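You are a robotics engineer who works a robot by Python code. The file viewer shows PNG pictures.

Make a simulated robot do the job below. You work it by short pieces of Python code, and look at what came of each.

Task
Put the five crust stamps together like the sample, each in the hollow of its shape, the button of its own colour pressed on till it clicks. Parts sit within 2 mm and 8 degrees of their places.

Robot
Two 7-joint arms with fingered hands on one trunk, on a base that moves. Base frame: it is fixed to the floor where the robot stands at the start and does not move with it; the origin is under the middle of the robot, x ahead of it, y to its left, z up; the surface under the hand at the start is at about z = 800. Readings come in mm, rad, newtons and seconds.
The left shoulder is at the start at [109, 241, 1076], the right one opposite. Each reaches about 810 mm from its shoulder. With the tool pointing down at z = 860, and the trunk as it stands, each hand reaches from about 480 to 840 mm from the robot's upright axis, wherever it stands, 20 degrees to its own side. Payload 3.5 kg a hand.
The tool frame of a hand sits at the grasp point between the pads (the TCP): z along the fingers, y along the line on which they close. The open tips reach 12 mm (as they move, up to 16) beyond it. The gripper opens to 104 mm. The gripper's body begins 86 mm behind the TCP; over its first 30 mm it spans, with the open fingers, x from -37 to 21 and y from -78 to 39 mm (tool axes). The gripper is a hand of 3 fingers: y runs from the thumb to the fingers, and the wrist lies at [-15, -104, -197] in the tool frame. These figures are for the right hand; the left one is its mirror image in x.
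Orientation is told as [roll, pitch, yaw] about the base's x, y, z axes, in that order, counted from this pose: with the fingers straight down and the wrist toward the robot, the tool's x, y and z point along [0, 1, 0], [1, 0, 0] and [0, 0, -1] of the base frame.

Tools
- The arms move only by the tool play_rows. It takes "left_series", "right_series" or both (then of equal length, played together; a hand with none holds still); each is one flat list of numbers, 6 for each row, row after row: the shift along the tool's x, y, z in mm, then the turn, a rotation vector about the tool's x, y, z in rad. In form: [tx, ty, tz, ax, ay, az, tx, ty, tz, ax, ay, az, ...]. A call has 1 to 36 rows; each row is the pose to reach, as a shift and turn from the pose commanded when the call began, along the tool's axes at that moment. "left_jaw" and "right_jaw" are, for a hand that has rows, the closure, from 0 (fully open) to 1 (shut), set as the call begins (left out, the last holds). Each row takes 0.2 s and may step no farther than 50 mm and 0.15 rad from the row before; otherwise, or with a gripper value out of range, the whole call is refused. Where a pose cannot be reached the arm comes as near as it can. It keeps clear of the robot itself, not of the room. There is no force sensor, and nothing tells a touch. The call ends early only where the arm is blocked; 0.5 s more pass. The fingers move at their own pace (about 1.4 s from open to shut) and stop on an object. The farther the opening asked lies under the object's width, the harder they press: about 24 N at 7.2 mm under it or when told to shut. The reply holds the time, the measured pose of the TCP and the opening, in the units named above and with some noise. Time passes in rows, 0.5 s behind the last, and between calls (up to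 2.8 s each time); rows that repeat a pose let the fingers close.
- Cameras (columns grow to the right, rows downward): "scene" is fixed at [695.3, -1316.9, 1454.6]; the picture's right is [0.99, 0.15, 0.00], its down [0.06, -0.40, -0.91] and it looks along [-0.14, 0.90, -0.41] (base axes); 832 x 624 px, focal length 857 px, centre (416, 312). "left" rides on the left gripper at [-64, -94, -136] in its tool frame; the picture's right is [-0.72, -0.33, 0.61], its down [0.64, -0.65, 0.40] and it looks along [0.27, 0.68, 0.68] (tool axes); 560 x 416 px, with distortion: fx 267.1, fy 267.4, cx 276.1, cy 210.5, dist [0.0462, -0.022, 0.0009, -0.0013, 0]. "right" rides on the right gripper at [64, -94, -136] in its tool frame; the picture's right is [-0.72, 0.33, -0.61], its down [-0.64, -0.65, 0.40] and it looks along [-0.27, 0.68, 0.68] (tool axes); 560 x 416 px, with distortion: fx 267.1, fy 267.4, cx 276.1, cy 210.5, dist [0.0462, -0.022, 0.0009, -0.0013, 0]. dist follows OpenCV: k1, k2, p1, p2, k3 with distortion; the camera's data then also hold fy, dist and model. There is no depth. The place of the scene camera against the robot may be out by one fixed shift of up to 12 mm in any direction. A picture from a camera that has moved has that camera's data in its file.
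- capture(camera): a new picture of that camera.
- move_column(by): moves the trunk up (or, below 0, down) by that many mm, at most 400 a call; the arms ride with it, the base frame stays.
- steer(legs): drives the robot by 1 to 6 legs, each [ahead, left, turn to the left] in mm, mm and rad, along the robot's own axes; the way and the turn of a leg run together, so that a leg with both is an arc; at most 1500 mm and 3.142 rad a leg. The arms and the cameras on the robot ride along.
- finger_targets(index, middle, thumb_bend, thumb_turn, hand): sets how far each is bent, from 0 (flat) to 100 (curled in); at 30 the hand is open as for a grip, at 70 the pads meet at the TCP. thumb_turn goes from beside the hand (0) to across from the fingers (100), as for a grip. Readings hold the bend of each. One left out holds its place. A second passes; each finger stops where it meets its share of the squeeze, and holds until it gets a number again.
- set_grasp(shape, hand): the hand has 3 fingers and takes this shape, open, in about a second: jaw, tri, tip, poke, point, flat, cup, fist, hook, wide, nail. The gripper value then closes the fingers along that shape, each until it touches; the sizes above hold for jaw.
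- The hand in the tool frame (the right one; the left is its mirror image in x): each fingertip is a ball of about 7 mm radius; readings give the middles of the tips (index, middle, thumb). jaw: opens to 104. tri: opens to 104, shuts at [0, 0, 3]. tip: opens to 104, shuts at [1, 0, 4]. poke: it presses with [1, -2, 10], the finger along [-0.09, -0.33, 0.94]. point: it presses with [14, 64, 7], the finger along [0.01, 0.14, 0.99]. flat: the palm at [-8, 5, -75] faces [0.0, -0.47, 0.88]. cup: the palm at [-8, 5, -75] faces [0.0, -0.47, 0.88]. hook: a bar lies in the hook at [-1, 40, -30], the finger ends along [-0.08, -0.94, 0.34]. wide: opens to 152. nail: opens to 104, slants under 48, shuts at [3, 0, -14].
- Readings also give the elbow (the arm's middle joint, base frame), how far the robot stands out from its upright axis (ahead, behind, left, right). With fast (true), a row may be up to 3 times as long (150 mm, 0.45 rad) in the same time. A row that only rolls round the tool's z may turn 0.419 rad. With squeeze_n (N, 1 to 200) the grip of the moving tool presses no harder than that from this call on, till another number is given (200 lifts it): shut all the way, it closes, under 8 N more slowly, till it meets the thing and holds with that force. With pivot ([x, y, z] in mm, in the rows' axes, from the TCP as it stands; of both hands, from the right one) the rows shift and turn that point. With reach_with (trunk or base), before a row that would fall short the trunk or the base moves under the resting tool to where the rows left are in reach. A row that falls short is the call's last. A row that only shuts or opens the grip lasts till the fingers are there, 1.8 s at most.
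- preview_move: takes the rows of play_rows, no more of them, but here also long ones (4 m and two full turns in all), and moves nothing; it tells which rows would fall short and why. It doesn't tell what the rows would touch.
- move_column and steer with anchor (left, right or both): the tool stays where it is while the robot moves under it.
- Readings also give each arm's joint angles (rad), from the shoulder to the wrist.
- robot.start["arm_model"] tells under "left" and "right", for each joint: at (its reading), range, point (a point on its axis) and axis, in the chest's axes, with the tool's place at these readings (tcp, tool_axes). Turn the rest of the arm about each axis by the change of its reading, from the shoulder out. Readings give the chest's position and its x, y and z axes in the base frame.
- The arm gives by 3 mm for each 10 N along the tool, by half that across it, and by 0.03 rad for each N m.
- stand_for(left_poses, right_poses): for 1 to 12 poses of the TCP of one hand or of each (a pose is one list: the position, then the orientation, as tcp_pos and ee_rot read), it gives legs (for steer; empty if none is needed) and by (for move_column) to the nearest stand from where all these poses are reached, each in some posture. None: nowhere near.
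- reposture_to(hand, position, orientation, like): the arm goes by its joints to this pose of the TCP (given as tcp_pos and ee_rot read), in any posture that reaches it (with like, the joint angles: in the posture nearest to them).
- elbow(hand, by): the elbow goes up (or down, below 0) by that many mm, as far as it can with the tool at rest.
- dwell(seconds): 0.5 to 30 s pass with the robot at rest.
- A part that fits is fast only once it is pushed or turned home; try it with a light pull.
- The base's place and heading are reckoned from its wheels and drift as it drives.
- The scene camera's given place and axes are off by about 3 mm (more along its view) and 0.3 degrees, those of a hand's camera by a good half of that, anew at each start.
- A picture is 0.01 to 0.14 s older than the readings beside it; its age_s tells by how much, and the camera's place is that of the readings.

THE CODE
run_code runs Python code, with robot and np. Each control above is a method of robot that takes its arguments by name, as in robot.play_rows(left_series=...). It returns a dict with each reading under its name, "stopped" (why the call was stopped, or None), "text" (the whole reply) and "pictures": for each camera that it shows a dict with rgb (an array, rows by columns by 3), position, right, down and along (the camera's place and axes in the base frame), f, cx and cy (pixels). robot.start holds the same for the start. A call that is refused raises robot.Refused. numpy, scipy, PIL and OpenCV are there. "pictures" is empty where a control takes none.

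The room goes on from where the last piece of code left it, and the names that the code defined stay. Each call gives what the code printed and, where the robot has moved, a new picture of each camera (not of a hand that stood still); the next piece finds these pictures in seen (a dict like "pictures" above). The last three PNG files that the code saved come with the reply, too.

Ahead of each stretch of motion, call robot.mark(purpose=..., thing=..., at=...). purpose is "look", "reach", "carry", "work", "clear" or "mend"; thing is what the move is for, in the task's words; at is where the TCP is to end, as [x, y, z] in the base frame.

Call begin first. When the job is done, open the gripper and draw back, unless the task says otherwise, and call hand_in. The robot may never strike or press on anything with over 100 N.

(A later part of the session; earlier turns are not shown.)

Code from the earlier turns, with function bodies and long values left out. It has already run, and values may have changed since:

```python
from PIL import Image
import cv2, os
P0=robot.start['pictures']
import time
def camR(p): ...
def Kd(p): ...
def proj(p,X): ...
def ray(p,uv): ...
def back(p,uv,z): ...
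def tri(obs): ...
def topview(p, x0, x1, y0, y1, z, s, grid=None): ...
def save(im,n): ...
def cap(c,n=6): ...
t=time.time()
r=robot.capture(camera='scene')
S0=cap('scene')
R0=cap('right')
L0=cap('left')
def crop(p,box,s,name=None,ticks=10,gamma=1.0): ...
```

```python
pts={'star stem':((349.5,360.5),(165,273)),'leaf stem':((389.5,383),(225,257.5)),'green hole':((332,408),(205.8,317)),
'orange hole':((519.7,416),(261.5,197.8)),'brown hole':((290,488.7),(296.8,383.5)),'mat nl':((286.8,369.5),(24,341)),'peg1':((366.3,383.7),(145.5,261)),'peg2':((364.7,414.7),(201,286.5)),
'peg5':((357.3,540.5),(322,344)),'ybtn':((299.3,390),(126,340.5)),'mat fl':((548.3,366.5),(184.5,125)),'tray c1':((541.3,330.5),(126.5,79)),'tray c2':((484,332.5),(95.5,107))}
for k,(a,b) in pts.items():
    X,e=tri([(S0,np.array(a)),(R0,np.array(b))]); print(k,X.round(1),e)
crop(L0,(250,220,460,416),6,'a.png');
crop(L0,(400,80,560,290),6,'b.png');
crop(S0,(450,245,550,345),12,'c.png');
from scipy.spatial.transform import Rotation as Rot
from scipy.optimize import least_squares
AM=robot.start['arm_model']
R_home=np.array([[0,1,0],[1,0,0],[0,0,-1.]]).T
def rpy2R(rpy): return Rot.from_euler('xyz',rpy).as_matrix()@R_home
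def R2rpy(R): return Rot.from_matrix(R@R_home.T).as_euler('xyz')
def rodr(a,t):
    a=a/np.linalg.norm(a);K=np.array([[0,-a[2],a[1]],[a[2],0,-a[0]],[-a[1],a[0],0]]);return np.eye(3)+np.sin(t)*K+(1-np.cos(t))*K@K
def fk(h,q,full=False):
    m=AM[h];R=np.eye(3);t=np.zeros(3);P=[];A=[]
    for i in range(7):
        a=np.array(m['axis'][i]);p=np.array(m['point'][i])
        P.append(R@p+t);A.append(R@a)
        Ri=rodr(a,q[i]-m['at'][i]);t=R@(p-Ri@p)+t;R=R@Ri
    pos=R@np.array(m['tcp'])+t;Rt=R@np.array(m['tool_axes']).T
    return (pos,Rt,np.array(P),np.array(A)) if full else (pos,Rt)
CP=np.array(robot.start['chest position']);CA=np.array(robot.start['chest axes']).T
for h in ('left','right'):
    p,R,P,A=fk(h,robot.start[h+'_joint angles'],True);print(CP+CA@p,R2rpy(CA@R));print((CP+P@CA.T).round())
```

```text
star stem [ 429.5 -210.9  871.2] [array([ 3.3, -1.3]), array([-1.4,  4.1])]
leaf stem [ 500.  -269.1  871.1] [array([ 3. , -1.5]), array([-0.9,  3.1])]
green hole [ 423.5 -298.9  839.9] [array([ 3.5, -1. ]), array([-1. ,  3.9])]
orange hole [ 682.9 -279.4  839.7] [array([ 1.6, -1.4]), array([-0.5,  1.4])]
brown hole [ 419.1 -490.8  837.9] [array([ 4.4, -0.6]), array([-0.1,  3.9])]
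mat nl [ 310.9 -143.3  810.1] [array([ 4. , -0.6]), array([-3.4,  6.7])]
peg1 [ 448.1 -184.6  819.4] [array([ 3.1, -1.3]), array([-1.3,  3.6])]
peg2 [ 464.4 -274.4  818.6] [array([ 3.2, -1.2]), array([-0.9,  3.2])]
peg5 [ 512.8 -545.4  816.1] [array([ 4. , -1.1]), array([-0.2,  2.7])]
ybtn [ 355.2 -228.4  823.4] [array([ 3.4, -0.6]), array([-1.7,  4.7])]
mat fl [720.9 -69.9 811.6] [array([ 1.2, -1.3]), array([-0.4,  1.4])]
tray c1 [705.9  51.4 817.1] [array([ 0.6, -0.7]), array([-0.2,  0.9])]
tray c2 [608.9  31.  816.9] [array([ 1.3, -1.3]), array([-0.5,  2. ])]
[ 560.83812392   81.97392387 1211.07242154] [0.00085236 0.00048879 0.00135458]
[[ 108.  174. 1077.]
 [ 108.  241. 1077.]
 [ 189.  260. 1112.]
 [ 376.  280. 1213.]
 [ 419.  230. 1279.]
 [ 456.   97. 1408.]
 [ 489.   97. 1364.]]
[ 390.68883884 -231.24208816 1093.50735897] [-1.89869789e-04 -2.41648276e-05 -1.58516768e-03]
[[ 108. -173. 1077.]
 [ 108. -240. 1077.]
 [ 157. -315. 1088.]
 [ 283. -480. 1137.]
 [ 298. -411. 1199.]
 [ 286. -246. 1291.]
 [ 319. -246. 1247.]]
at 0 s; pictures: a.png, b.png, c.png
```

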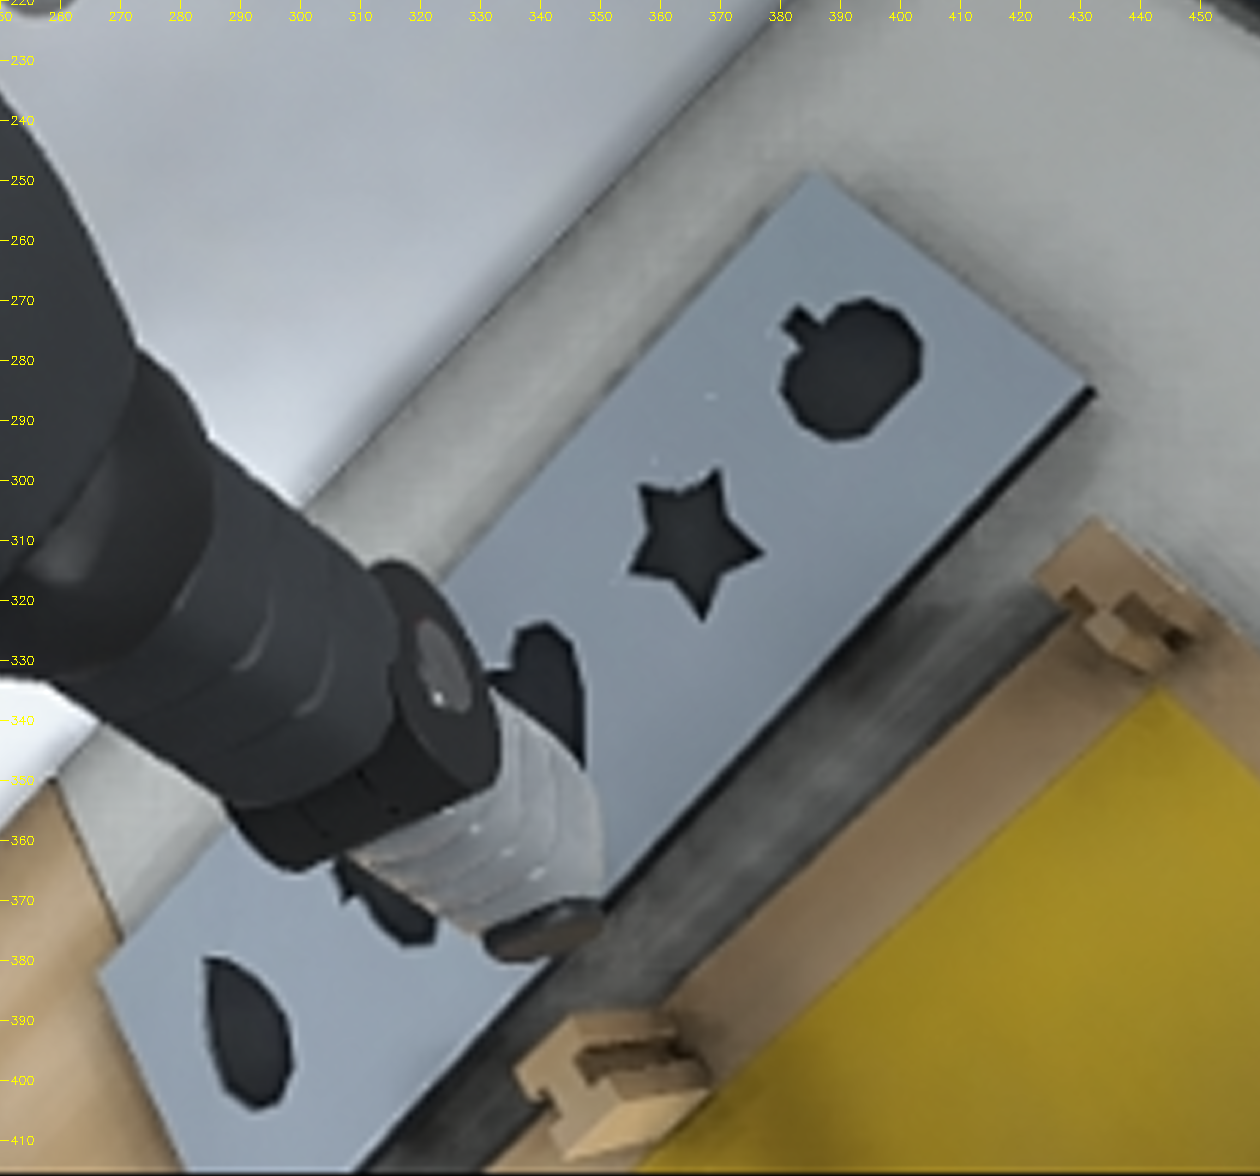

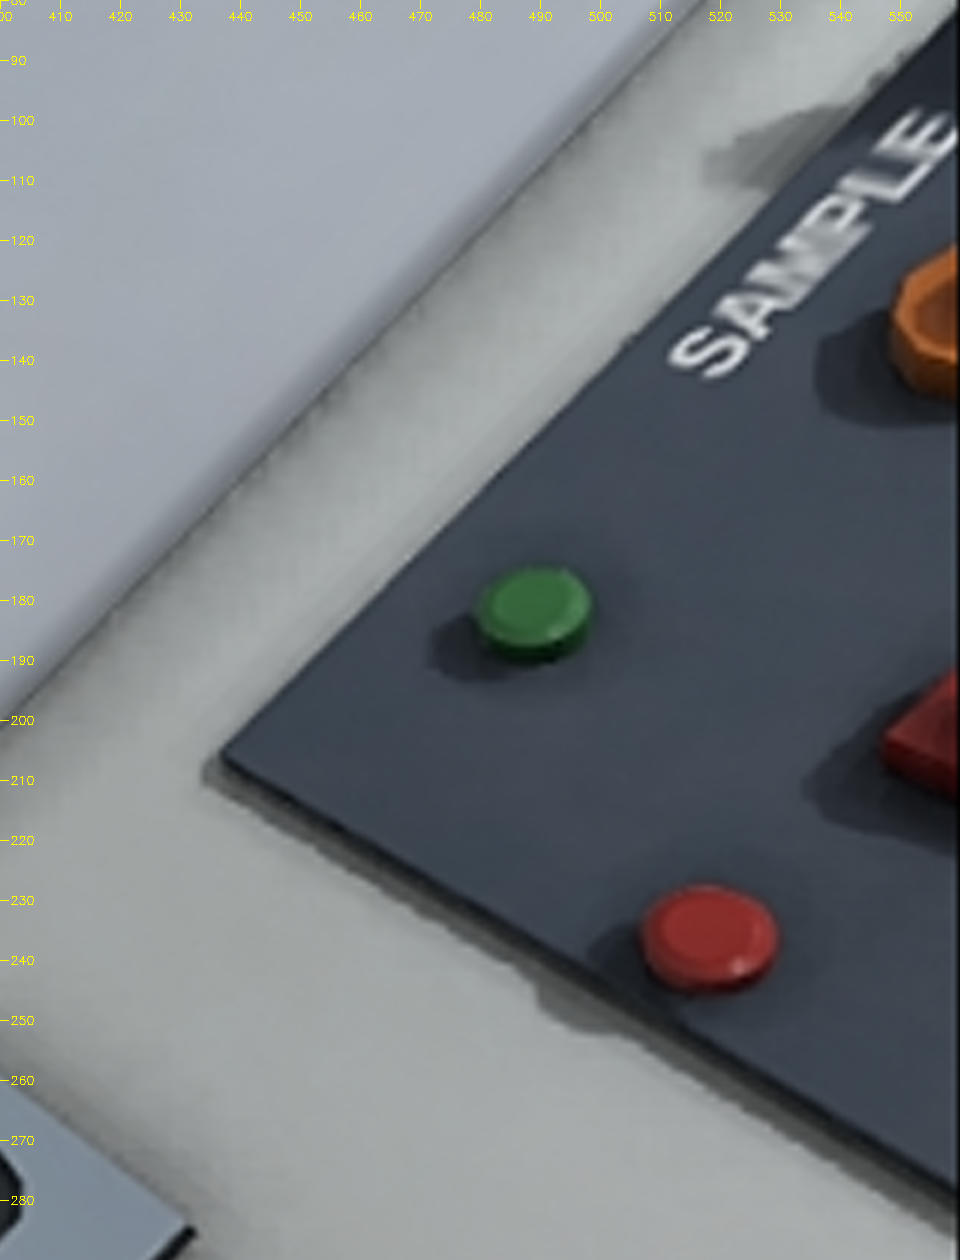

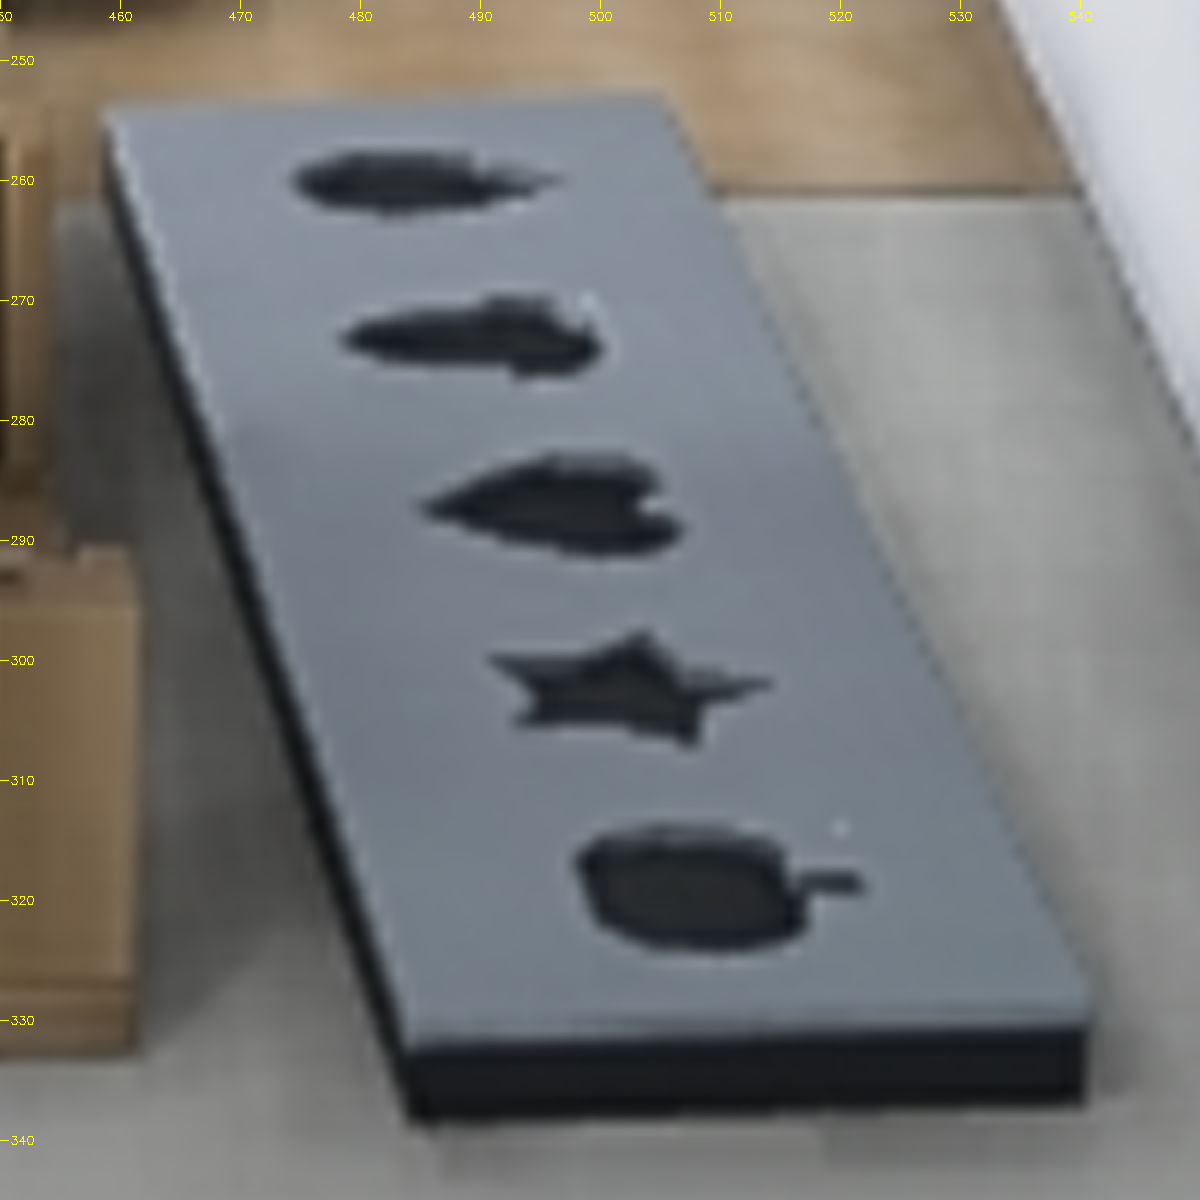

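```python
obs0={'star stem':{'S':(349.5,360.5),'R':(165,273)},'leaf stem':{'S':(389.5,383),'R':(225,257.5)},'green hole':{'S':(332,408),'R':(205.8,317)},
'orange hole':{'S':(519.7,416),'R':(261.5,197.8)},'brown hole':{'S':(290,488.7),'R':(296.8,383.5)},'mat nl':{'S':(286.8,369.5),'R':(24,341)},'peg1':{'S':(366.3,383.7),'R':(145.5,261)},'peg2':{'S':(364.7,414.7),'R':(201,286.5)},
'peg5':{'S':(357.3,540.5),'R':(322,344)},'ybtn':{'S':(299.3,390),'R':(126,340.5)},'mat fl':{'S':(548.3,366.5),'R':(184.5,125),'L':(436.8,205.5)},'tray c1':{'S':(541.3,330.3),'R':(126.5,79),'L':(385.5,248.3)},'tray c2':{'S':(483.7,332.3),'R':(95.5,107),'L':(431.3,284)},
'tray c3':{'S':(505,252.8),'L':(266.3,382.3)},'gbtn':{'S':(530.7,382),'R':(212.5,156.5),'L':(489.5,180.7)},'rbtn':{'S':(470.7,365.5),'R':(167.5,168),'L':(518.3,235)},
'starh':{'S':(501.8,302.4),'R':(37.5,39.5),'L':(365.2,309.8)}}
def adj(p,d):
    q=dict(p);Rm=Rot.from_rotvec(d[3:6]).as_matrix()
    q['position']=p['position']+d[:3]
    for k in ('right','down','along'): q[k]=Rm@p[k]
    return q
def ortho(p):
    U,_,V=np.linalg.svd(camR(p));M=U@V;p['right'],p['down'],p['along']=M;return p
for p in (S0,R0,L0): ortho(p)
cams0={'S':S0,'R':R0,'L':L0}
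names=list(obs0)
X0=np.array([tri([(cams0[c],np.array(u)) for c,u in obs0[n].items()])[0] for n in names])
def res(v):
    cs={c:adj(cams0[c],v[6*i:6*i+6]) for i,c in enumerate('SRL')}
    X=v[18:].reshape(-1,3);r=[]
    for n,x in zip(names,X):
        for c,u in obs0[n].items(): r+=list((proj(cs[c],x)-u)/0.4)
    r+=list(v[:3]/7)+list(v[3:6]/0.005)+list(v[6:9]/2)+list(v[9:12]/0.004)+list(v[12:15]/2)+list(v[15:18]/0.004)
    d=dict(zip(names,X))
    for a,b in [('tray c1','tray c2'),('tray c1','tray c3'),('tray c1','starh'),('mat nl','mat fl'),('peg1','peg5'),('peg1','peg2'),('green hole','orange hole'),('green hole','brown hole'),('ybtn','gbtn'),('gbtn','rbtn'),('star stem','leaf stem')]: r.append((d[a][2]-d[b][2])/0.2)
    return np.array(r)
s=least_squares(res,np.r_[np.zeros(18),X0.ravel()],x_scale='jac');print(s.cost,s.x[:18].round(4))
for n,x in zip(names,s.x[18:].reshape(-1,3)): print(n,x.round(1))
Sa,Ra,La=[adj(cams0[c],s.x[6*i:6*i+6]) for i,c in enumerate('SRL')]
```

```text
35.006031482558306 [ 2.9641e+00  5.0731e+00  1.8230e-01 -3.2000e-03 -2.6000e-03 -5.5000e-03
 -9.2070e-01 -1.7118e+00 -5.7700e-02 -3.0000e-03 -3.4000e-03  1.1000e-03
  6.7870e-01  1.2977e+00  4.3000e-02  4.7000e-03 -1.1000e-03  2.0000e-04]
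star stem [ 436.4 -212.3  868.2]
leaf stem [ 507.3 -271.4  868.2]
green hole [ 430.  -300.9  838. ]
orange hole [ 691.  -282.4  838. ]
brown hole [ 424.9 -492.7  838.1]
mat nl [ 317.4 -143.9  807. ]
peg1 [ 455.1 -185.8  816.4]
peg2 [ 471.3 -276.5  816.4]
peg5 [ 518.5 -547.9  816.4]
ybtn [ 361.4 -229.6  820.9]
mat fl [730.3 -69.7 807. ]
tray c1 [716.7  54.3 812.5]
tray c2 [617.9  33.3 812.3]
tray c3 [634.1 431.2 812.5]
gbtn [ 703.3 -152.8  820.9]
rbtn [ 608.  -111.4  820.8]
starh [643.7 158.9 812.7]
at 0 s; pictures: none, as the robot has not moved
```

```python
stem_px={'star':(349.5,360.5),'leaf':(389.5,383),'heart':(320.7,427.7),'acorn':(473.4,441),'pumpkin':(495.2,485)}
hole_px={'leaf':(332,408),'pumpkin':(519.7,416),'acorn':(290,488.7),'star':(398.3,507.8),'heart':(465,381.2)}
btn_px={'star':(299.3,390),'leaf':(530.7,382),'heart':(470.7,365.5),'acorn':(270.8,535),'pumpkin':(393.5,391.3)}
spr_px=[(476.3,425.5),(415.2,439),(389.5,462.3),(427,461.5),(552.3,496.5)]
PL={k:back(Sa,np.array(v),868.2) for k,v in stem_px.items()}
CU={k:back(Sa,np.array(v),838) for k,v in hole_px.items()}
BT={k:back(Sa,np.array(v),821) for k,v in btn_px.items()}
SP=[back(Sa,np.array(v),826) for v in spr_px]
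for d in (PL,CU,BT): print({k:v.round(1).tolist() for k,v in d.items()})
print(np.round(SP,1))
order=['leaf','acorn','heart','star','pumpkin']
def tile(p,c,z,h=40,s=3.2,gamma=1):
    im=topview(p,c[0]-h,c[0]+h,c[1]-h,c[1]+h,z,s); im=(255*(im/255.)**gamma).astype(np.uint8); n=im.shape[0]//2; cv2.drawMarker(im,(n,n),(255,0,255),0,8,1); return im
rows=[np.hstack([tile(p,D[k],z,gamma=g) for k in order]) for D,z,g in ((PL,812,1),(CU,826,0.7)) for p in (Sa,Ra)]
save(np.vstack(rows),'a.png')
save(np.vstack([topview(p,520,730,20,440,812.5,3,50) for p in (Sa,La)]),'b.png')
```

```text
{'star': [436.6, -212.9, 868.2], 'leaf': [507.0, -271.3, 868.2], 'heart': [440.5, -400.4, 868.2], 'acorn': [636.5, -402.0, 868.2], 'pumpkin': [669.3, -490.3, 868.2]}
{'leaf': [430.1, -300.7, 838.0], 'pumpkin': [691.0, -282.7, 838.0], 'acorn': [424.7, -492.5, 838.0], 'star': [559.4, -509.5, 838.0], 'heart': [606.9, -195.4, 838.0]}
{'star': [362.0, -229.1, 821.0], 'leaf': [703.6, -152.0, 821.0], 'heart': [608.4, -112.3, 821.0], 'acorn': [420.2, -558.5, 821.0], 'pumpkin': [501.9, -211.7, 821.0]}
[[ 632.6 -297.   826. ]
 [ 554.4 -343.4  826. ]
 [ 529.8 -402.5  826. ]
 [ 577.2 -393.5  826. ]
 [ 737.  -444.2  826. ]]
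at 0 s; pictures: a.png, b.png
```

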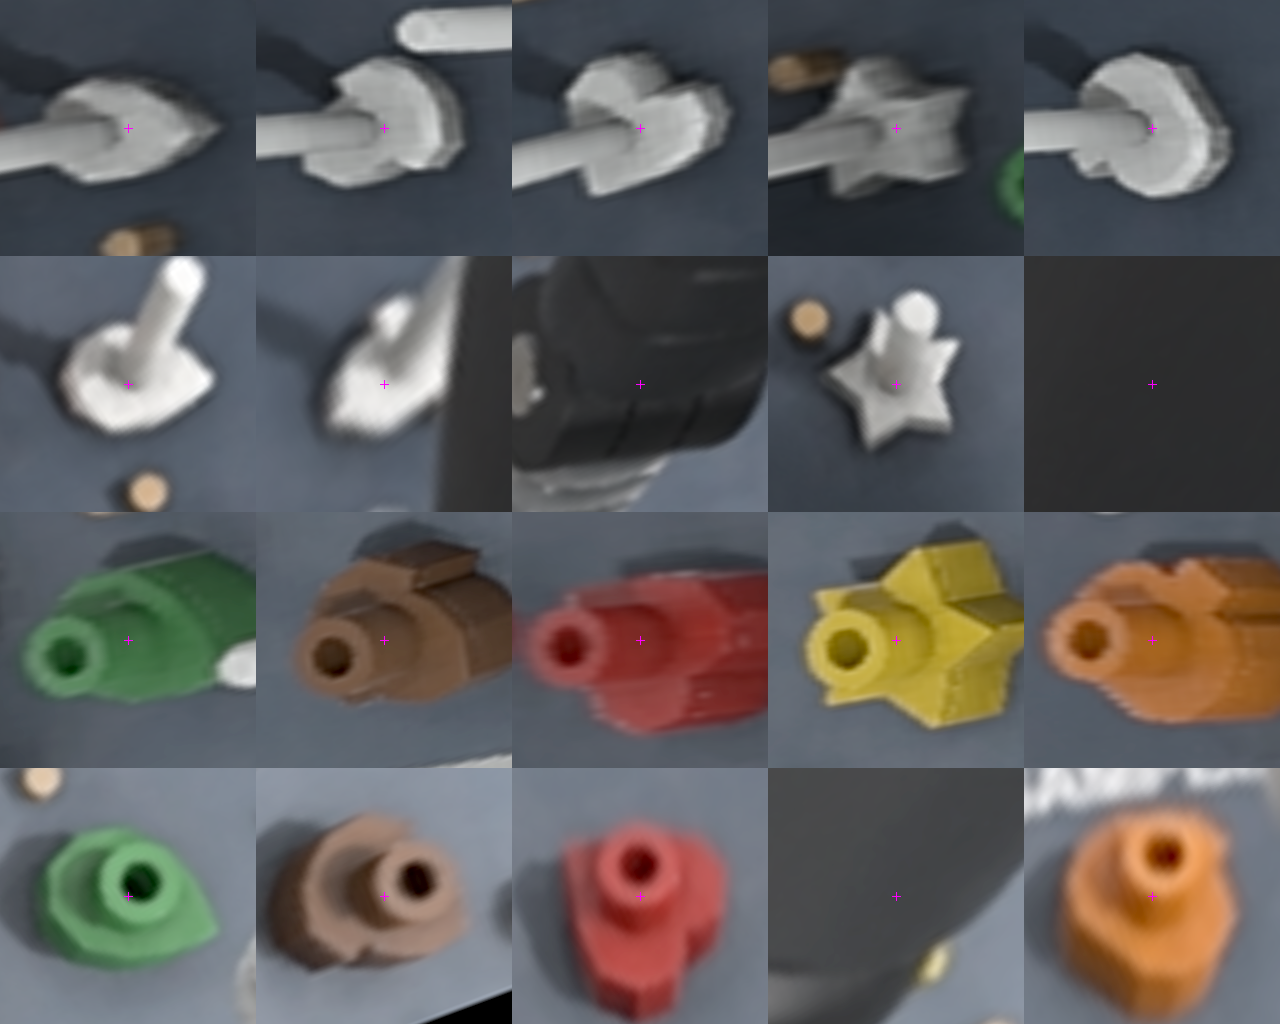

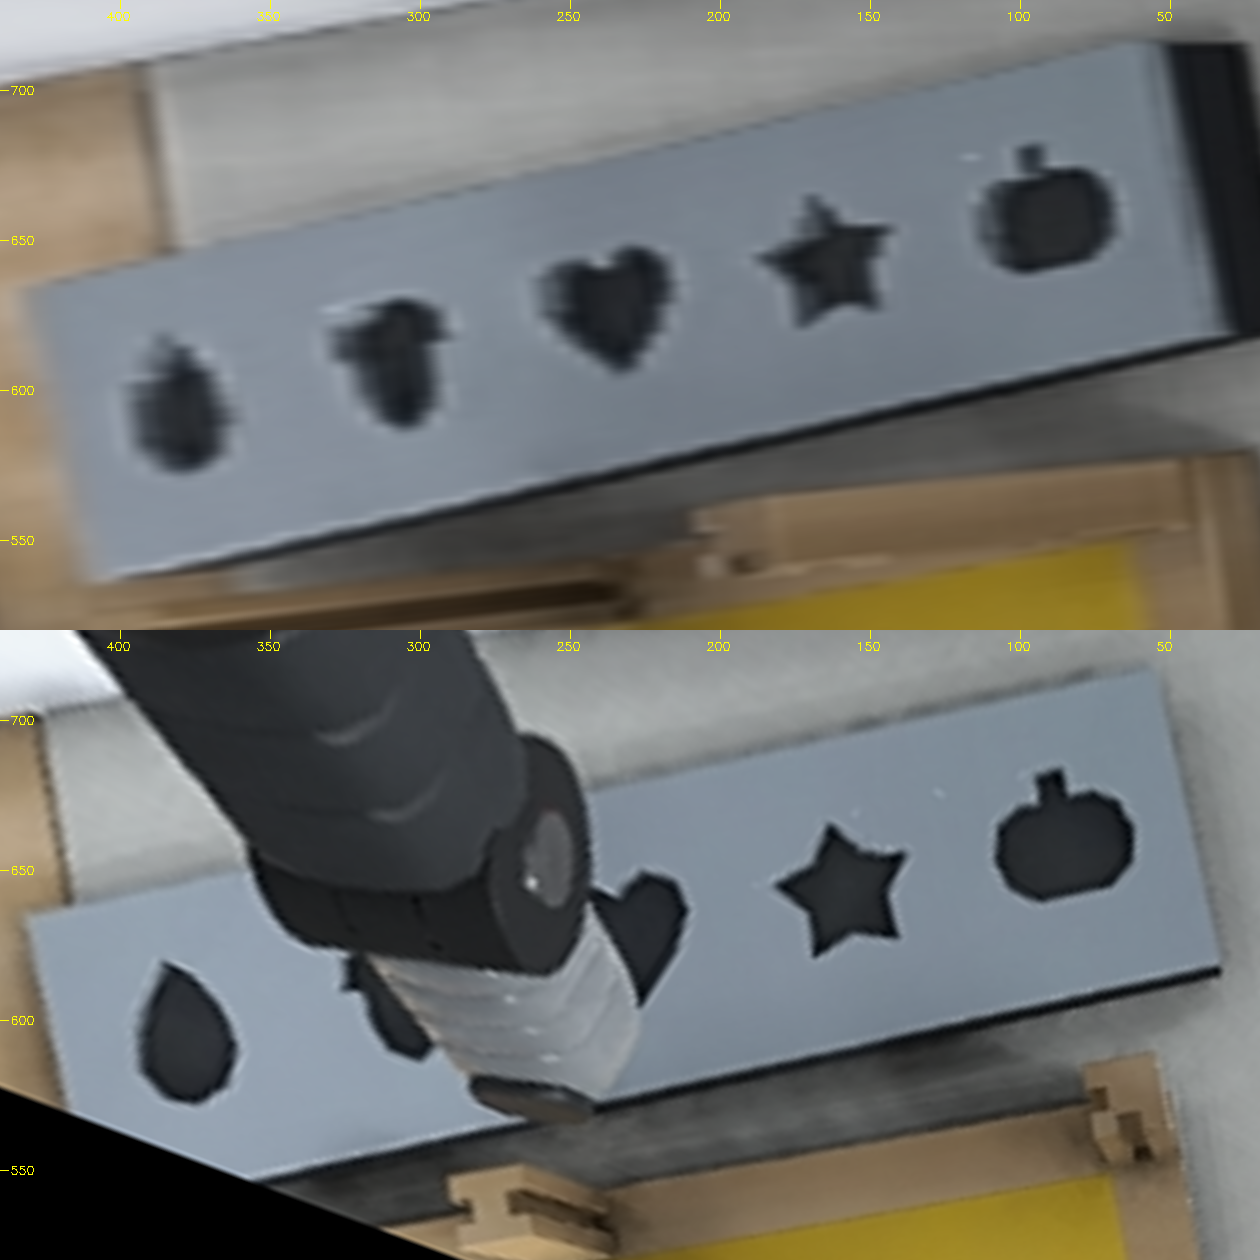

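```python
HO={k:np.array([643.7,159,812.5])+75*(3-i)*np.array([-np.sin(np.radians(12.2)),np.cos(np.radians(12.2)),0]) for i,k in enumerate(order)}
print(HO)
def Ryaw(deg): return rpy2R([0,0,np.radians(deg)])
def ik(h,pos,R,q0,cp=CP,ca=CA,it=60,margin=0.03):
    pt=ca.T@(np.array(pos)-cp);Rt=ca.T@R;q=np.array(q0,float);rg=np.array(AM[h]['range']);lo=rg[:,0]+margin;hi=rg[:,1]-margin
    q=np.clip(q,lo,hi)
    for i in range(it):
        p,Rr,P,A=fk(h,q,True)
        e=np.r_[(pt-p)/300,Rot.from_matrix(Rt@Rr.T).as_rotvec()]
        if np.linalg.norm(e)<1e-3: return q,True
        J=np.vstack([np.cross(A,p-P).T/300,A.T]);free=np.ones(7,bool)
        for _ in range(3):
            Jf=J*free;dq=Jf.T@np.linalg.solve(Jf@Jf.T+1e-3*np.eye(6),e)
            bad=((q<=lo)&(dq<0))|((q>=hi)&(dq>0))
            if not bad.any():break
            free&=~bad
        dq*=min(1,0.4/max(1e-9,np.abs(dq).max()));q=np.clip(q+dq,lo,hi)
    return q,False
# ask the robot: how far does the yaw go at typical places
def rows_to(pos0,R0_,poses):
    out=[]
    for p,R in poses:
        out+=list(R0_.T@(np.array(p)-pos0))+list(Rot.from_matrix(R0_.T@R).as_rotvec())
    return [float(v) for v in out]
st=robot.start
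r=robot.preview_move(right_series=rows_to(np.array(st['right_tcp_pos']),rpy2R(st['right_ee_rot']),[((500,-270,900),Ryaw(-40)),((500,-270,850),Ryaw(-40)),((600,0,920),Ryaw(20)),((660,86,860),Ryaw(50))]))
print(r)
print(robot.stand_for(right_poses=[[500,-270,850,0,0,-0.8],[596,379,860,0,0,0.95]]))
print(robot.stand_for(left_poses=[[500,-270,850,0,0,-0.8],[596,379,860,0,0,0.95]]))
```

```text
{'leaf': array([596.1519208 , 378.91857621, 812.5       ]), 'acorn': array([612.00128053, 305.61238414, 812.5       ]), 'heart': array([627.85064027, 232.30619207, 812.5       ]), 'star': array([643.7, 159. , 812.5]), 'pumpkin': array([659.54935973,  85.69380793, 812.5       ])}
{'stopped': None, 'text': 'every row is in reach\nright fingertips at the last pose, as now bent (base frame): [[693.0, 134.0, 857.0], [706.0, 123.0, 856.0], [622.0, 40.0, 858.0]]', 'every row is in reach': '', 'right fingertips at the last pose, as now bent (base frame)': [[693.0, 134.0, 857.0], [706.0, 123.0, 856.0], [622.0, 40.0, 858.0]], 'pictures': {}}
{'stopped': None, 'text': 'legs: [[0.0, 0.0, 1.047]]\nby: 0.0', 'legs': [[0.0, 0.0, 1.047]], 'by': 0.0, 'pictures': {}}
{'stopped': None, 'text': 'legs: [[0.0, -150.0, 0.0]]\nby: 0.0', 'legs': [[0.0, -150.0, 0.0]], 'by': 0.0, 'pictures': {}}
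at 0 s; pictures: scene
```

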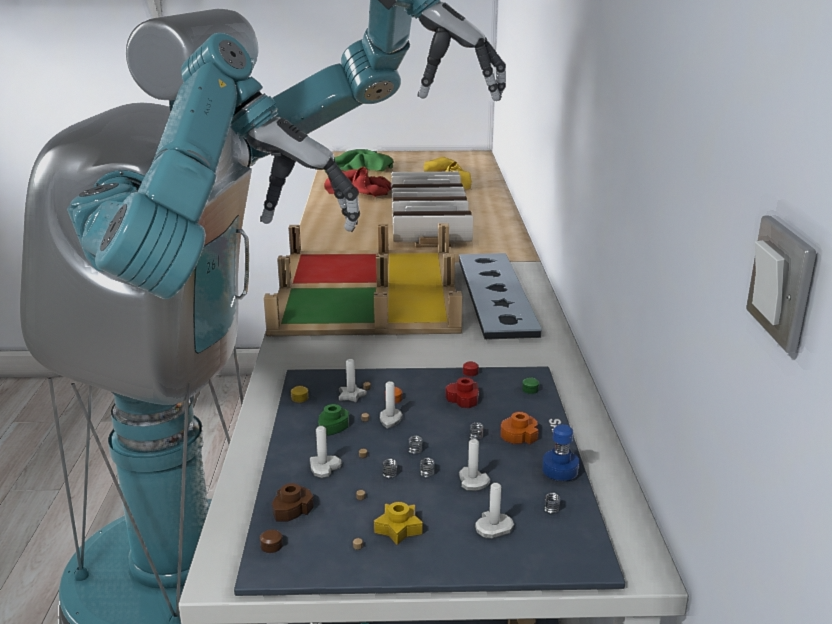

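```python
# fast reach table from the arm model (right arm; left is its mirror)
import itertools
seeds=[np.array(s) for s in ([1.2,0.6,-0.6,1.6,1.2,-1.2,1.0],[1.0,1.0,-1.0,1.5,0.5,-1.0,0.0],[1.5,0.3,0.0,1.2,0,-1.0,0.0])]
def yawrange(h,x,y,z,step=10):
    ok={}
    y0=int(round(np.degrees(np.arctan2(y+(241 if h=='right' else -241),x-109))/step)*step)
    q0=None
    for sd in seeds:
        q,g=ik(h,(x,y,z),Ryaw(y0),sd)
        if g:q0=q;break
    if q0 is None: return ok
    ok[y0]=q0
    for sg in (1,-1):
        q=q0;a=y0
        while abs(a-y0)<200:
            a+=sg*step;q,g=ik(h,(x,y,z),Ryaw(a),q,it=40)
            if not g:break
            ok[a]=q
    return ok
t=time.time()
for z in (835,910):
  print('z',z)
  for x in (350,450,550,650,720):
    print(x,[(y,)+((min(o),max(o)) if (o:=yawrange('right',x,y,z)) else ()) for y in (-700,-550,-400,-250,-100,50,150,250)])
print(time.time()-t)
```

```text
z 835
350 [(-700, -190, 50), (-550, -200, 150), (-400,), (-250,), (-100,), (50, -40, 250), (150, 0, 180), (250, 50, 120)]
450 [(-700, -150, 20), (-550, -170, 150), (-400, -120, 180), (-250, 0, 200), (-100, -70, 220), (50, -80, 230), (150, -20, 150), (250, 40, 100)]
550 [(-700, -100, -10), (-550, -150, 60), (-400, -160, 160), (-250, -130, 200), (-100, -130, 210), (50, -70, 140), (150, -10, 110), (250,)]
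650 [(-700,), (-550, -90, 20), (-400, -110, 60), (-250, -110, 90), (-100, -90, 100), (50, -40, 80), (150, 20, 50), (250,)]
720 [(-700,), (-550, -40, -30), (-400, -70, 30), (-250, -70, 50), (-100, -50, 60), (50, 0, 40), (150,), (250,)]
z 910
350 [(-700, -190, 50), (-550, -200, 150), (-400,), (-250,), (-100,), (50, -60, 250), (150, 0, 180), (250, 50, 120)]
450 [(-700, -150, 20), (-550, -170, 120), (-400, -130, 180), (-250,), (-100, -110, 220), (50, -90, 210), (150, -20, 150), (250, 40, 100)]
550 [(-700, -100, -10), (-550, -150, 60), (-400, -160, 140), (-250, -140, 200), (-100, -130, 200), (50, -70, 140), (150, -10, 110), (250,)]
650 [(-700,), (-550, -100, 20), (-400, -110, 60), (-250, -110, 90), (-100, -90, 100), (50, -40, 80), (150, 10, 50), (250,)]
720 [(-700,), (-550, -40, -30), (-400, -80, 30), (-250, -70, 50), (-100, -50, 60), (50, 0, 40), (150,), (250,)]
9.253628730773926
at 0 s; pictures: none, as the robot has not moved
```

```python
print('table edge',back(Sa,np.array([(180,600.),(265,336.),(319,168.)]),801).round(), 'wall',back(Sa,np.array([(687,595.),(540,262.)]),801).round())
q=np.array(st['right_joint angles']);q[3]=0.2
def wristd(q):
    p,R,P,A=fk('right',q,True);w=p+R@np.array([-15,-104,-197]);return np.linalg.norm(w-P[1])
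for e in (0.035,0.2,0.4,0.6,0.8,1.0,2.0,2.3,2.5): q[3]=e;print(e,round(wristd(q)))
ROT={('P','leaf'):100,('P','acorn'):64,('P','heart'):50,('P','star'):0,('P','pumpkin'):-115,('C','leaf'):126,('C','acorn'):-58,('C','heart'):134,('C','star'):25,('C','pumpkin'):62}
def okp(h,b,xy,yaw,z=850,dmax=560):
    th=np.radians(b[2]);c,s_=np.cos(th),np.sin(th)
    d=np.array(xy[:2])-b[:2];x=c*d[0]+s_*d[1];y=-s_*d[0]+c*d[1];a=np.radians(yaw)-th
    if h=='left': y=-y;a=-a
    wx=x-104*np.cos(a)+15*np.sin(a)-108;wy=y-104*np.sin(a)-15*np.cos(a)+241
    dd=np.sqrt(wx**2+wy**2+(z+197-1077)**2);rel=np.degrees((a-np.arctan2(wy,wx)+np.pi)%(2*np.pi)-np.pi)
    return (dd<dmax)&(dd>270)&(rel>-85)&(rel<110)&(wx>200)
ya=np.arange(-180,180,5.)
def feas(h,b,src,dst,rot):
    if rot is None: return okp(h,b,src,ya).any() and okp(h,b,dst,ya).any()
    return (okp(h,b,src,ya)&okp(h,b,dst,ya+rot)).any()
u=np.array([-np.sin(np.radians(9.7)),np.cos(np.radians(9.7))])
for h in ('right','left'):
  for th in ((10,30,50) if h=='right' else (10,-10,-30)):
    print(h,th,'  order',order,'P C S B')
    for s_ in range(-400,301,100):
        b=np.r_[u*s_,th]
        line=[]
        for k in order:
            line.append(('P' if feas(h,b,PL[k],HO[k],ROT['P',k]) else '.')+('C' if feas(h,b,CU[k],HO[k],ROT['C',k]) else '.')+str(sum(feas(h,b,sp,HO[k],None) for sp in SP))+('B' if feas(h,b,BT[k],HO[k],None) else '.'))
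        if any(l!='..0.' for l in line): print('  ',s_,line)
crop(S0,(0,0,330,624),2,'a.png',ticks=50);
```

```text
table edge [[ 348. -652.  801.]
 [ 241.  -19.  801.]
 [  51. 1101.  801.]] wall [[ 882. -564.  801.]
 [ 709.  418.  801.]]
0.035 581
0.2 583
0.4 580
0.6 571
0.8 557
1.0 537
2.0 362
2.3 290
2.5 238
right 10   order ['leaf', 'acorn', 'heart', 'star', 'pumpkin'] P C S B
   -100 ['..0.', '..0.', '..0.', '..0.', '.C5B']
   0 ['..0.', '..0.', '..5B', 'PC5.', '.C5B']
   100 ['..0.', 'P.4B', 'PC4B', 'PC4.', '.C4B']
   200 ['PC4B', 'P.4B', 'PC4B', 'PC4B', '.C4B']
   300 ['PC3B', '..3.', 'PC3B', 'P.3B', '..3B']
right 30   order ['leaf', 'acorn', 'heart', 'star', 'pumpkin'] P C S B
   -200 ['..0.', '..0.', '..0.', '..4.', '.C4B']
   -100 ['..0.', '..0.', '.C5B', '..5.', '.C5B']
   0 ['..5B', 'P.5.', '.C5B', '..5.', '.C5.']
   100 ['P.3B', 'P.3.', '.C3B', '..3.', '.C3B']
   200 ['P.3B', 'P.3.', '.C3B', '..3.', '.C3B']
   300 ['..1B', '..1.', '.C1B', '..1.', '..1.']
right 50   order ['leaf', 'acorn', 'heart', 'star', 'pumpkin'] P C S B
   -400 ['..0.', '..0.', '..0.', '..0.', '.C3B']
   -300 ['..0.', '..0.', '..0.', '..2.', '.C2B']
   -200 ['..0.', '..2.', '.C2B', '..2.', '.C2.']
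   -100 ['..0B', '..0.', '.C0B', '..0.', '.C0.']
   0 ['..0B', '..0.', '..0B', '..0.', '..0.']
   100 ['..0B', '..0.', '..0B', '..0.', '..0.']
left 10   order ['leaf', 'acorn', 'heart', 'star', 'pumpkin'] P C S B
   -400 ['..0.', 'P.4B', 'PC4B', '.C4B', '.C4B']
   -300 ['PC4B', 'P.4B', 'PC4B', 'PC4B', '.C4B']
   -200 ['PC4B', '..4.', 'PC4B', 'P.4B', '..4B']
   -100 ['PC0.', '..0.', 'PC0B', 'P.0B', '..0B']
   0 ['..0.', '..0.', '..0B', 'P.0B', '..0B']
left -10   order ['leaf', 'acorn', 'heart', 'star', 'pumpkin'] P C S B
   -400 ['..0.', 'P.5B', '.C5B', '.C5.', '.C5B']
   -300 ['PC5B', 'P.5B', 'PC5B', '.C5.', '.C5B']
   -200 ['PC4B', 'PC4B', 'PC4B', 'PC4B', '.C4B']
   -100 ['PC4B', '..4.', 'PC4B', 'P.4B', '.C4B']
   0 ['PC0.', '..0.', '.C0B', 'P.0B', '..0B']
   100 ['..0.', '..0.', '..0B', 'P.0B', '..0B']
left -30   order ['leaf', 'acorn', 'heart', 'star', 'pumpkin'] P C S B
   -400 ['..0.', '..0.', '..0.', '..0.', '.C5.']
   -300 ['..0.', '..0.', '..5B', '..5.', '.C5B']
   -200 ['..0.', '..5B', '.C5B', '..5.', '.C5B']
   -100 ['PC4B', 'P.4B', 'PC4B', 'PC4B', '.C4B']
   0 ['PC4B', '..4.', 'PC4B', 'P.4B', '.C4B']
   100 ['PC0B', '..0.', '.C0B', 'P.0B', '..0B']
   200 ['..0.', '..0.', '..0B', 'P.0B', '..0B']
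at 0 s; pictures: a.png
```

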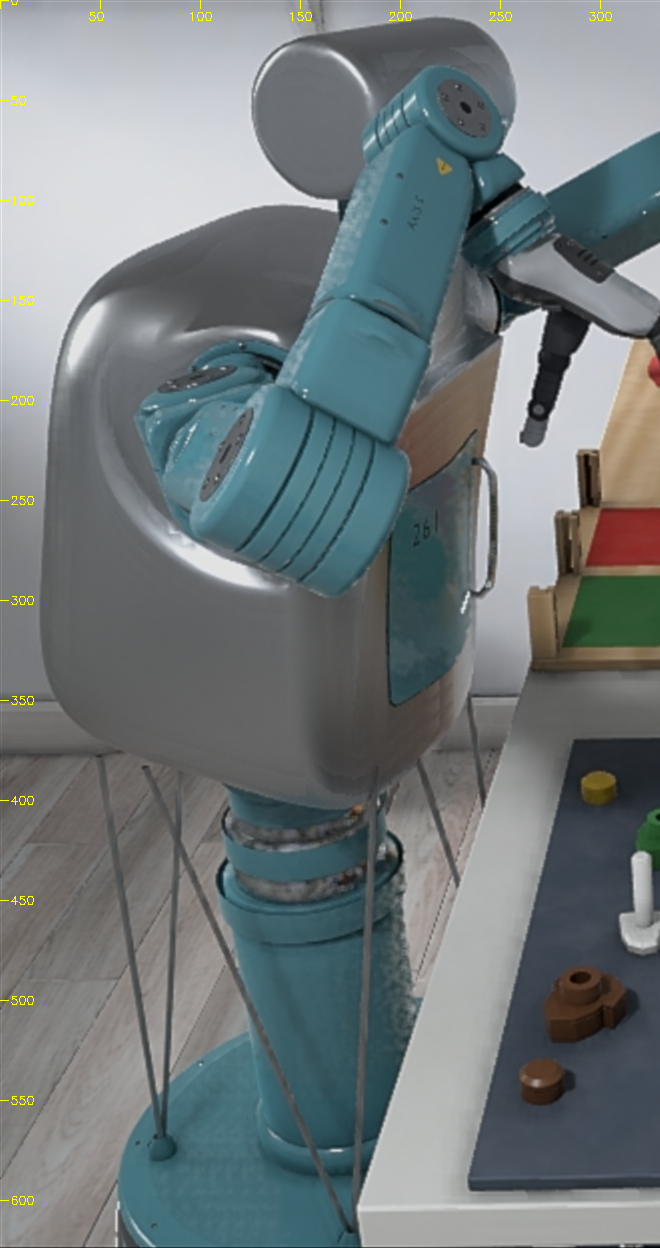

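```python
def marg(b,xy,yaw,z=850):
    th=np.radians(b[2]);c,s_=np.cos(th),np.sin(th)
    d=np.array(xy[:2])-b[:2];x=c*d[0]+s_*d[1];y=-s_*d[0]+c*d[1];a=np.radians(yaw)-th
    wx=x-104*np.cos(a)+15*np.sin(a)-108;wy=y-104*np.sin(a)-15*np.cos(a)+241
    dd=np.sqrt(wx**2+wy**2+(z+197-1077)**2);rel=np.degrees((a-np.arctan2(wy,wx)+np.pi)%(2*np.pi)-np.pi)
    return np.minimum(580-dd,(dd-250)),rel,wx,wy
ya=np.arange(-180,180,2.)
def best(b,src,dst,rot,b2=None):
    b2=b if b2 is None else b2
    m1=marg(b,src,ya);
    if rot is None:
        m2=marg(b2,dst,ya);f=lambda m:np.where(np.abs(m[1])<100,m[0],-99)
        return min(f(m1).max(),f(m2).max()),ya[f(m1).argmax()]
    m2=marg(b2,dst,ya+rot);m=np.where((np.abs(m1[1])<110)&(np.abs(m2[1])<110),np.minimum(m1[0],m2[0]),-99);return m.max(),ya[m.argmax()]
for th in (0,10,15,20,25):
    for s_ in (120,150,180,210):
        b=np.r_[u*s_,th]
        print(th,s_,'P',[round(best(b,PL[k],HO[k],ROT['P',k])[0]) for k in order],'C',[round(best(b,CU[k],HO[k],ROT['C',k])[0]) for k in order],'B',[round(best(b,BT[k],HO[k],None)[0]) for k in order],'S',[round(best(b,sp,HO['pumpkin'],None)[0]) for sp in SP],'pumpP',np.round(best(np.zeros(3),PL['pumpkin'],HO['pumpkin'],-115,b)))
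# light switch, torso front
def onplane(p,uv,n,d):
    v=ray(p,np.array(uv,float));return p['position']+v*(d-n@p['position'])/(n@v)
nw=np.array([np.cos(np.radians(10)),np.sin(np.radians(10)),0])
print('switch',onplane(Sa,(785,285),nw,nw@[882,-564,0]).round())
for uv,y in (((196,352),-100),((236,322),100),((247,260),80),((190,385),-140),((160,385),-180),((30,350),-170)): print(uv,onplane(Sa,uv,np.array([0,1.,0]),y).round())
```

```text
0 120 P [-30, 7, 38, 59, -92] C [-30, -20, 38, 58, 60] B [-30, 7, 38, 59, 76] S [76, 76, 76, 76, -40] pumpP [-22.  46.]
0 150 P [-13, 22, 49, 68, -99] C [-13, -3, 48, 50, 47] B [-13, 22, 49, 69, 80] S [80, 80, 80, 80, -58] pumpP [-19.  44.]
0 180 P [3, 31, 60, 76, -99] C [3, 0, 53, 28, 33] B [3, 35, 60, 76, 83] S [82, 83, 83, 83, -77] pumpP [-15.  40.]
0 210 P [17, 11, 68, 81, -99] C [17, -6, 55, 4, 18] B [17, 47, 68, 81, 85] S [65, 85, 85, 65, -96] pumpP [-11.  38.]
10 120 P [14, 53, 84, 82, -78] C [14, 19, 84, 86, 92] B [14, 53, 84, 30, 121] S [121, 121, 121, 121, -15] pumpP [-4. 36.]
10 150 P [31, 67, 95, 95, -95] C [31, 28, 92, 65, 78] B [31, 67, 95, 53, 125] S [125, 125, 125, 125, -34] pumpP [ 3. 32.]
10 180 P [48, 52, 105, 105, -99] C [48, 23, 96, 41, 62] B [48, 81, 105, 73, 128] S [109, 128, 128, 105, -54] pumpP [ 7. 30.]
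10 210 P [63, 31, 114, 115, -99] C [63, 16, 97, 15, 46] B [63, 57, 114, 97, 129] S [91, 129, 113, 83, -75] pumpP [12. 26.]
15 120 P [37, 75, 105, 92, -75] C [37, 35, 106, 93, 105] B [37, 75, 107, 20, 143] S [143, 143, 143, 143, -6] pumpP [-4. 36.]
15 150 P [54, 81, 118, 105, -93] C [54, 36, 114, 68, 90] B [54, 90, 118, 44, 147] S [137, 147, 147, 133, -26] pumpP [ 3. 32.]
15 180 P [71, 59, 128, 117, -99] C [71, 31, 117, 43, 74] B [71, 82, 128, 68, 149] S [119, 149, 140, 111, -47] pumpP [ 7. 30.]
15 210 P [86, 37, 137, 127, -99] C [86, 25, 116, 17, 56] B [86, 53, 137, 93, 149] S [100, 138, 116, 88, -68] pumpP [13. 26.]
20 120 P [59, 98, 123, 92, -68] C [55, 49, 128, 94, 116] B [60, 98, 129, 17, 134] S [164, 164, 164, 160, 0] pumpP [-1. 34.]
20 150 P [77, 86, 138, 111, -93] C [73, 44, 134, 68, 100] B [77, 105, 141, 42, 153] S [146, 165, 165, 137, -20] pumpP [ 3. 32.]
20 180 P [94, 64, 150, 128, -99] C [91, 38, 137, 42, 82] B [94, 76, 150, 67, 164] S [127, 164, 142, 114, -42] pumpP [10. 28.]
20 210 P [109, 41, 159, 140, -99] C [108, 31, 134, 16, 64] B [104, 47, 159, 93, 164] S [107, 141, 117, 90, -64] pumpP [13. 26.]
25 120 P [74, 110, 141, 88, -67] C [68, 55, 149, 91, 124] B [83, 121, 152, 15, 125] S [164, 164, 164, 161, 4] pumpP [-1. 34.]
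25 150 P [91, 88, 156, 107, -92] C [88, 49, 153, 65, 107] B [100, 97, 163, 40, 146] S [151, 164, 165, 138, -17] pumpP [ 7. 30.]
25 180 P [109, 65, 160, 131, -99] C [106, 45, 153, 39, 89] B [116, 68, 164, 70, 164] S [131, 164, 140, 114, -39] pumpP [10. 28.]
25 210 P [128, 41, 162, 151, -99] C [125, 30, 149, 12, 69] B [114, 39, 164, 96, 164] S [111, 141, 115, 90, -62] pumpP [17. 24.]
switch [ 896. -645. 1195.]
(196, 352) [ 147. -100.  803.]
(236, 322) [144. 100. 766.]
(247, 260) [183.  80. 902.]
(190, 385) [ 148. -140.  762.]
(160, 385) [ 116. -180.  782.]
(30, 350) [-106. -170.  823.]
at 0 s; pictures: none, as the robot has not moved
```

```python
def tob(b,p,yaw):
    th=np.radians(b[2]);c,s_=np.cos(th),np.sin(th);d=np.array(p[:2])-b[:2]
    return np.array([c*d[0]+s_*d[1],-s_*d[0]+c*d[1],p[2]]),yaw-b[2]
def prev(wps,h='right',p0=None,R0_=None):
    p0=np.array(st[h+'_tcp_pos']) if p0 is None else p0;R0_=rpy2R(st[h+'_ee_rot']) if R0_ is None else R0_
    r=robot.preview_move(**{h+'_series':rows_to(p0,R0_,[(p,Ryaw(y)) for p,y in wps])})
    return r['text'].split('\n'+h+' fingertips')[0]
for y in (20,30,40,50): print('pick',y,prev([((600,-420,960),y),((669,-490,852),y)]))
for s_,th in ((110,27),(160,20)):
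    b=np.r_[u*s_,th]
    for y in (-70,-85,-95): print(s_,th,'place',y,prev([((600,-420,960),30),tob(b,(600,-100,940),-20),tob(b,(660,86,900),y),tob(b,(660,86,855),y)]))
    for y in (-90,-50,0,50,100): print(s_,th,'starbtn',y,prev([tob(b,(550,-100,940),0),tob(b,(362,-229,900),y),tob(b,(362,-229,820),y)]))
    print(s_,th,'farspring',prev([tob(b,(550,-100,940),0),tob(b,(737,-444,900),-35),tob(b,(737,-444,820),-35)]))
```

```text
pick 20 every row is in reach
pick 30 every row is in reach
pick 40 right hand would fall short: row 2 (row 2: the arm is stretched; short by 12.0 mm and 0.0 rad; the last pose is in reach with the trunk moved by -50.0 mm; with reach_with the robot looks for a place from which the rows are in reach)
pick 50 right hand would fall short: row 2 (row 2: the arm is stretched; short by 38.0 mm and 0.0 rad; the last pose is in reach with the trunk moved by -100.0 mm; with reach_with the robot looks for a place from which the rows are in reach)
110 27 place -70 every row is in reach
110 27 place -85 every row is in reach
110 27 place -95 every row is in reach
110 27 starbtn -90 right hand would fall short: row 2, 3 (row 2: joint 4 at its end (1 is at the shoulder); short by 187.0 mm and 1.257 rad; the last pose is in reach with the trunk moved by 100.0 mm; with reach_with the robot looks for a place from which the rows are in reach)
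110 27 starbtn -50 right hand would fall short: row 2, 3 (row 2: joint 4 at its end (1 is at the shoulder); short by 182.0 mm and 0.681 rad; the last pose is in reach with the trunk moved by 150.0 mm; with reach_with the robot looks for a place from which the rows are in reach)
110 27 starbtn 0 right hand would fall short: row 2, 3 (row 2: joint 4 at its end (1 is at the shoulder); short by 169.0 mm and 0.0 rad; the last pose is in reach with the trunk moved by 100.0 mm; with reach_with the robot looks for a place from which the rows are in reach)
110 27 starbtn 50 right hand would fall short: row 2, 3 (row 2: joint 2, 6 at its end (1 is at the shoulder); short by 30.0 mm and 0.105 rad; another posture of the arm reaches the last pose; with reach_with the robot looks for a place from which the rows are in reach)
110 27 starbtn 100 every row is in reach
110 27 farspring every row is in reach
160 20 place -70 every row is in reach
160 20 place -85 every row is in reach
160 20 place -95 every row is in reach
160 20 starbtn -90 right hand would fall short: row 2, 3 (row 2: joint 4 at its end (1 is at the shoulder); short by 125.0 mm and 0.838 rad; the last pose is in reach with the trunk moved by 50.0 mm; with reach_with the robot looks for a place from which the rows are in reach)
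160 20 starbtn -50 right hand would fall short: row 2, 3 (row 2: joint 4 at its end (1 is at the shoulder); short by 130.0 mm and 0.489 rad; the last pose is in reach with the trunk moved by 100.0 mm; with reach_with the robot looks for a place from which the rows are in reach)
160 20 starbtn 0 right hand would fall short: row 2, 3 (row 2: joint 2, 4 at its end (1 is at the shoulder); short by 11.0 mm and 0.0 rad; another posture of the arm reaches the last pose; with reach_with the robot looks for a place from which the rows are in reach)
160 20 starbtn 50 every row is in reach
160 20 starbtn 100 every row is in reach
160 20 farspring right hand would fall short: row 2, 3 (row 2: the arm is stretched; short by 29.0 mm and 0.052 rad; the last pose is in reach with the trunk moved by -150.0 mm; with reach_with the robot looks for a place from which the rows are in reach)
at 0 s; pictures: scene
```

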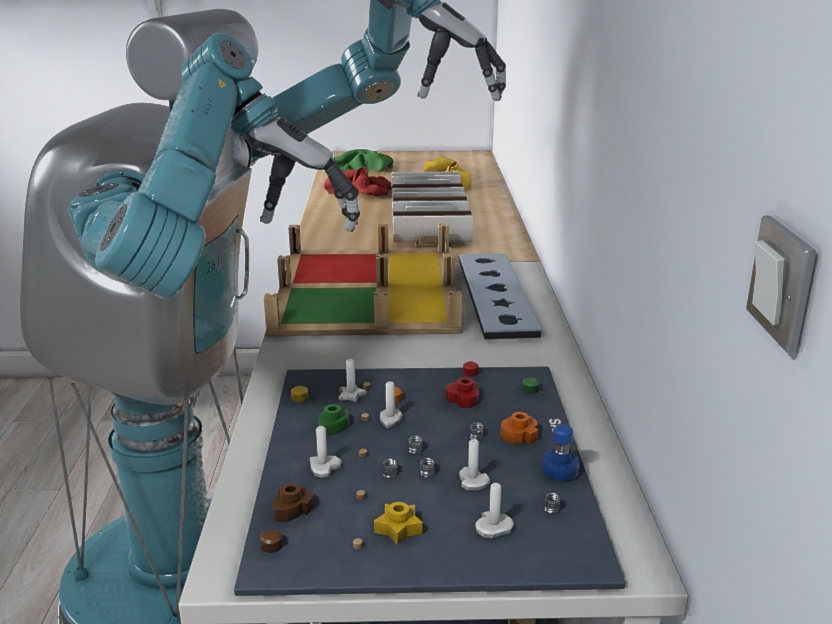

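```python
b=np.r_[u*140,22]
for kind,D,z in (('P',PL,850),('C',CU,838)):
    for k in order:
        if (kind,k)==('P','pumpkin'): continue
        rot=ROT[kind,k]
        m1=marg(b,D[k],ya);m2=marg(b,HO[k],ya+rot)
        good=ya[(np.minimum(m1[0],m2[0])>25)&(np.abs(m1[1])<110)&(np.abs(m2[1])<110)]
        y=best(b,D[k],HO[k],rot)[1]
        print(kind,k,'pick yaw range',good.min(),good.max(),'best',y,prev([tob(b,(560,-200,960),0),tob(b,np.r_[D[k][:2],910],y),tob(b,np.r_[D[k][:2],z],y),tob(b,np.r_[D[k][:2],930],y),tob(b,(600,0,940),y+rot/2),tob(b,np.r_[HO[k][:2],940],y+rot),tob(b,np.r_[HO[k][:2],z+5],y+rot)]))
for y in (40,60,80): print('starbtn',y,prev([tob(b,(550,-100,940),0),tob(b,(362,-229,900),y),tob(b,(362,-229,820),y)]))
print('farspring',prev([tob(b,(550,-100,940),0),tob(b,(737,-444,900),-35),tob(b,(737,-444,820),-35)]))
```

```text
P leaf pick yaw range -120.0 -6.0 best -76.0 every row is in reach
P acorn pick yaw range -110.0 18.0 best -46.0 every row is in reach
P heart pick yaw range -116.0 44.0 best -10.0 every row is in reach
P star pick yaw range 16.0 60.0 best 60.0 every row is in reach
C leaf pick yaw range -136.0 -76.0 best -110.0 right hand would fall short: row 6, 7 (row 6: joint 1, 2 at its end (1 is at the shoulder); short by 185.0 mm and 0.541 rad; another posture of the arm reaches the last pose; with reach_with the robot looks for a place from which the rows are in reach)
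C acorn pick yaw range 12.0 36.0 best 24.0 every row is in reach
C heart pick yaw range -116.0 -18.0 best -96.0 every row is in reach
C star pick yaw range -100.0 -4.0 best -58.0 every row is in reach
C pumpkin pick yaw range -104.0 40.0 best -32.0 every row is in reach
starbtn 40 right hand would fall short: row 3 (row 3: joint 2 at its end (1 is at the shoulder); short by 75.0 mm and 0.0 rad; another posture of the arm reaches the last pose; with reach_with the robot looks for a place from which the rows are in reach)
starbtn 60 every row is in reach
starbtn 80 every row is in reach
farspring right hand would fall short: row 2, 3 (row 2: the arm is stretched; short by 11.0 mm and 0.017 rad; the last pose is in reach with the trunk moved by -50.0 mm; with reach_with the robot looks for a place from which the rows are in reach)
at 0 s; pictures: scene
```

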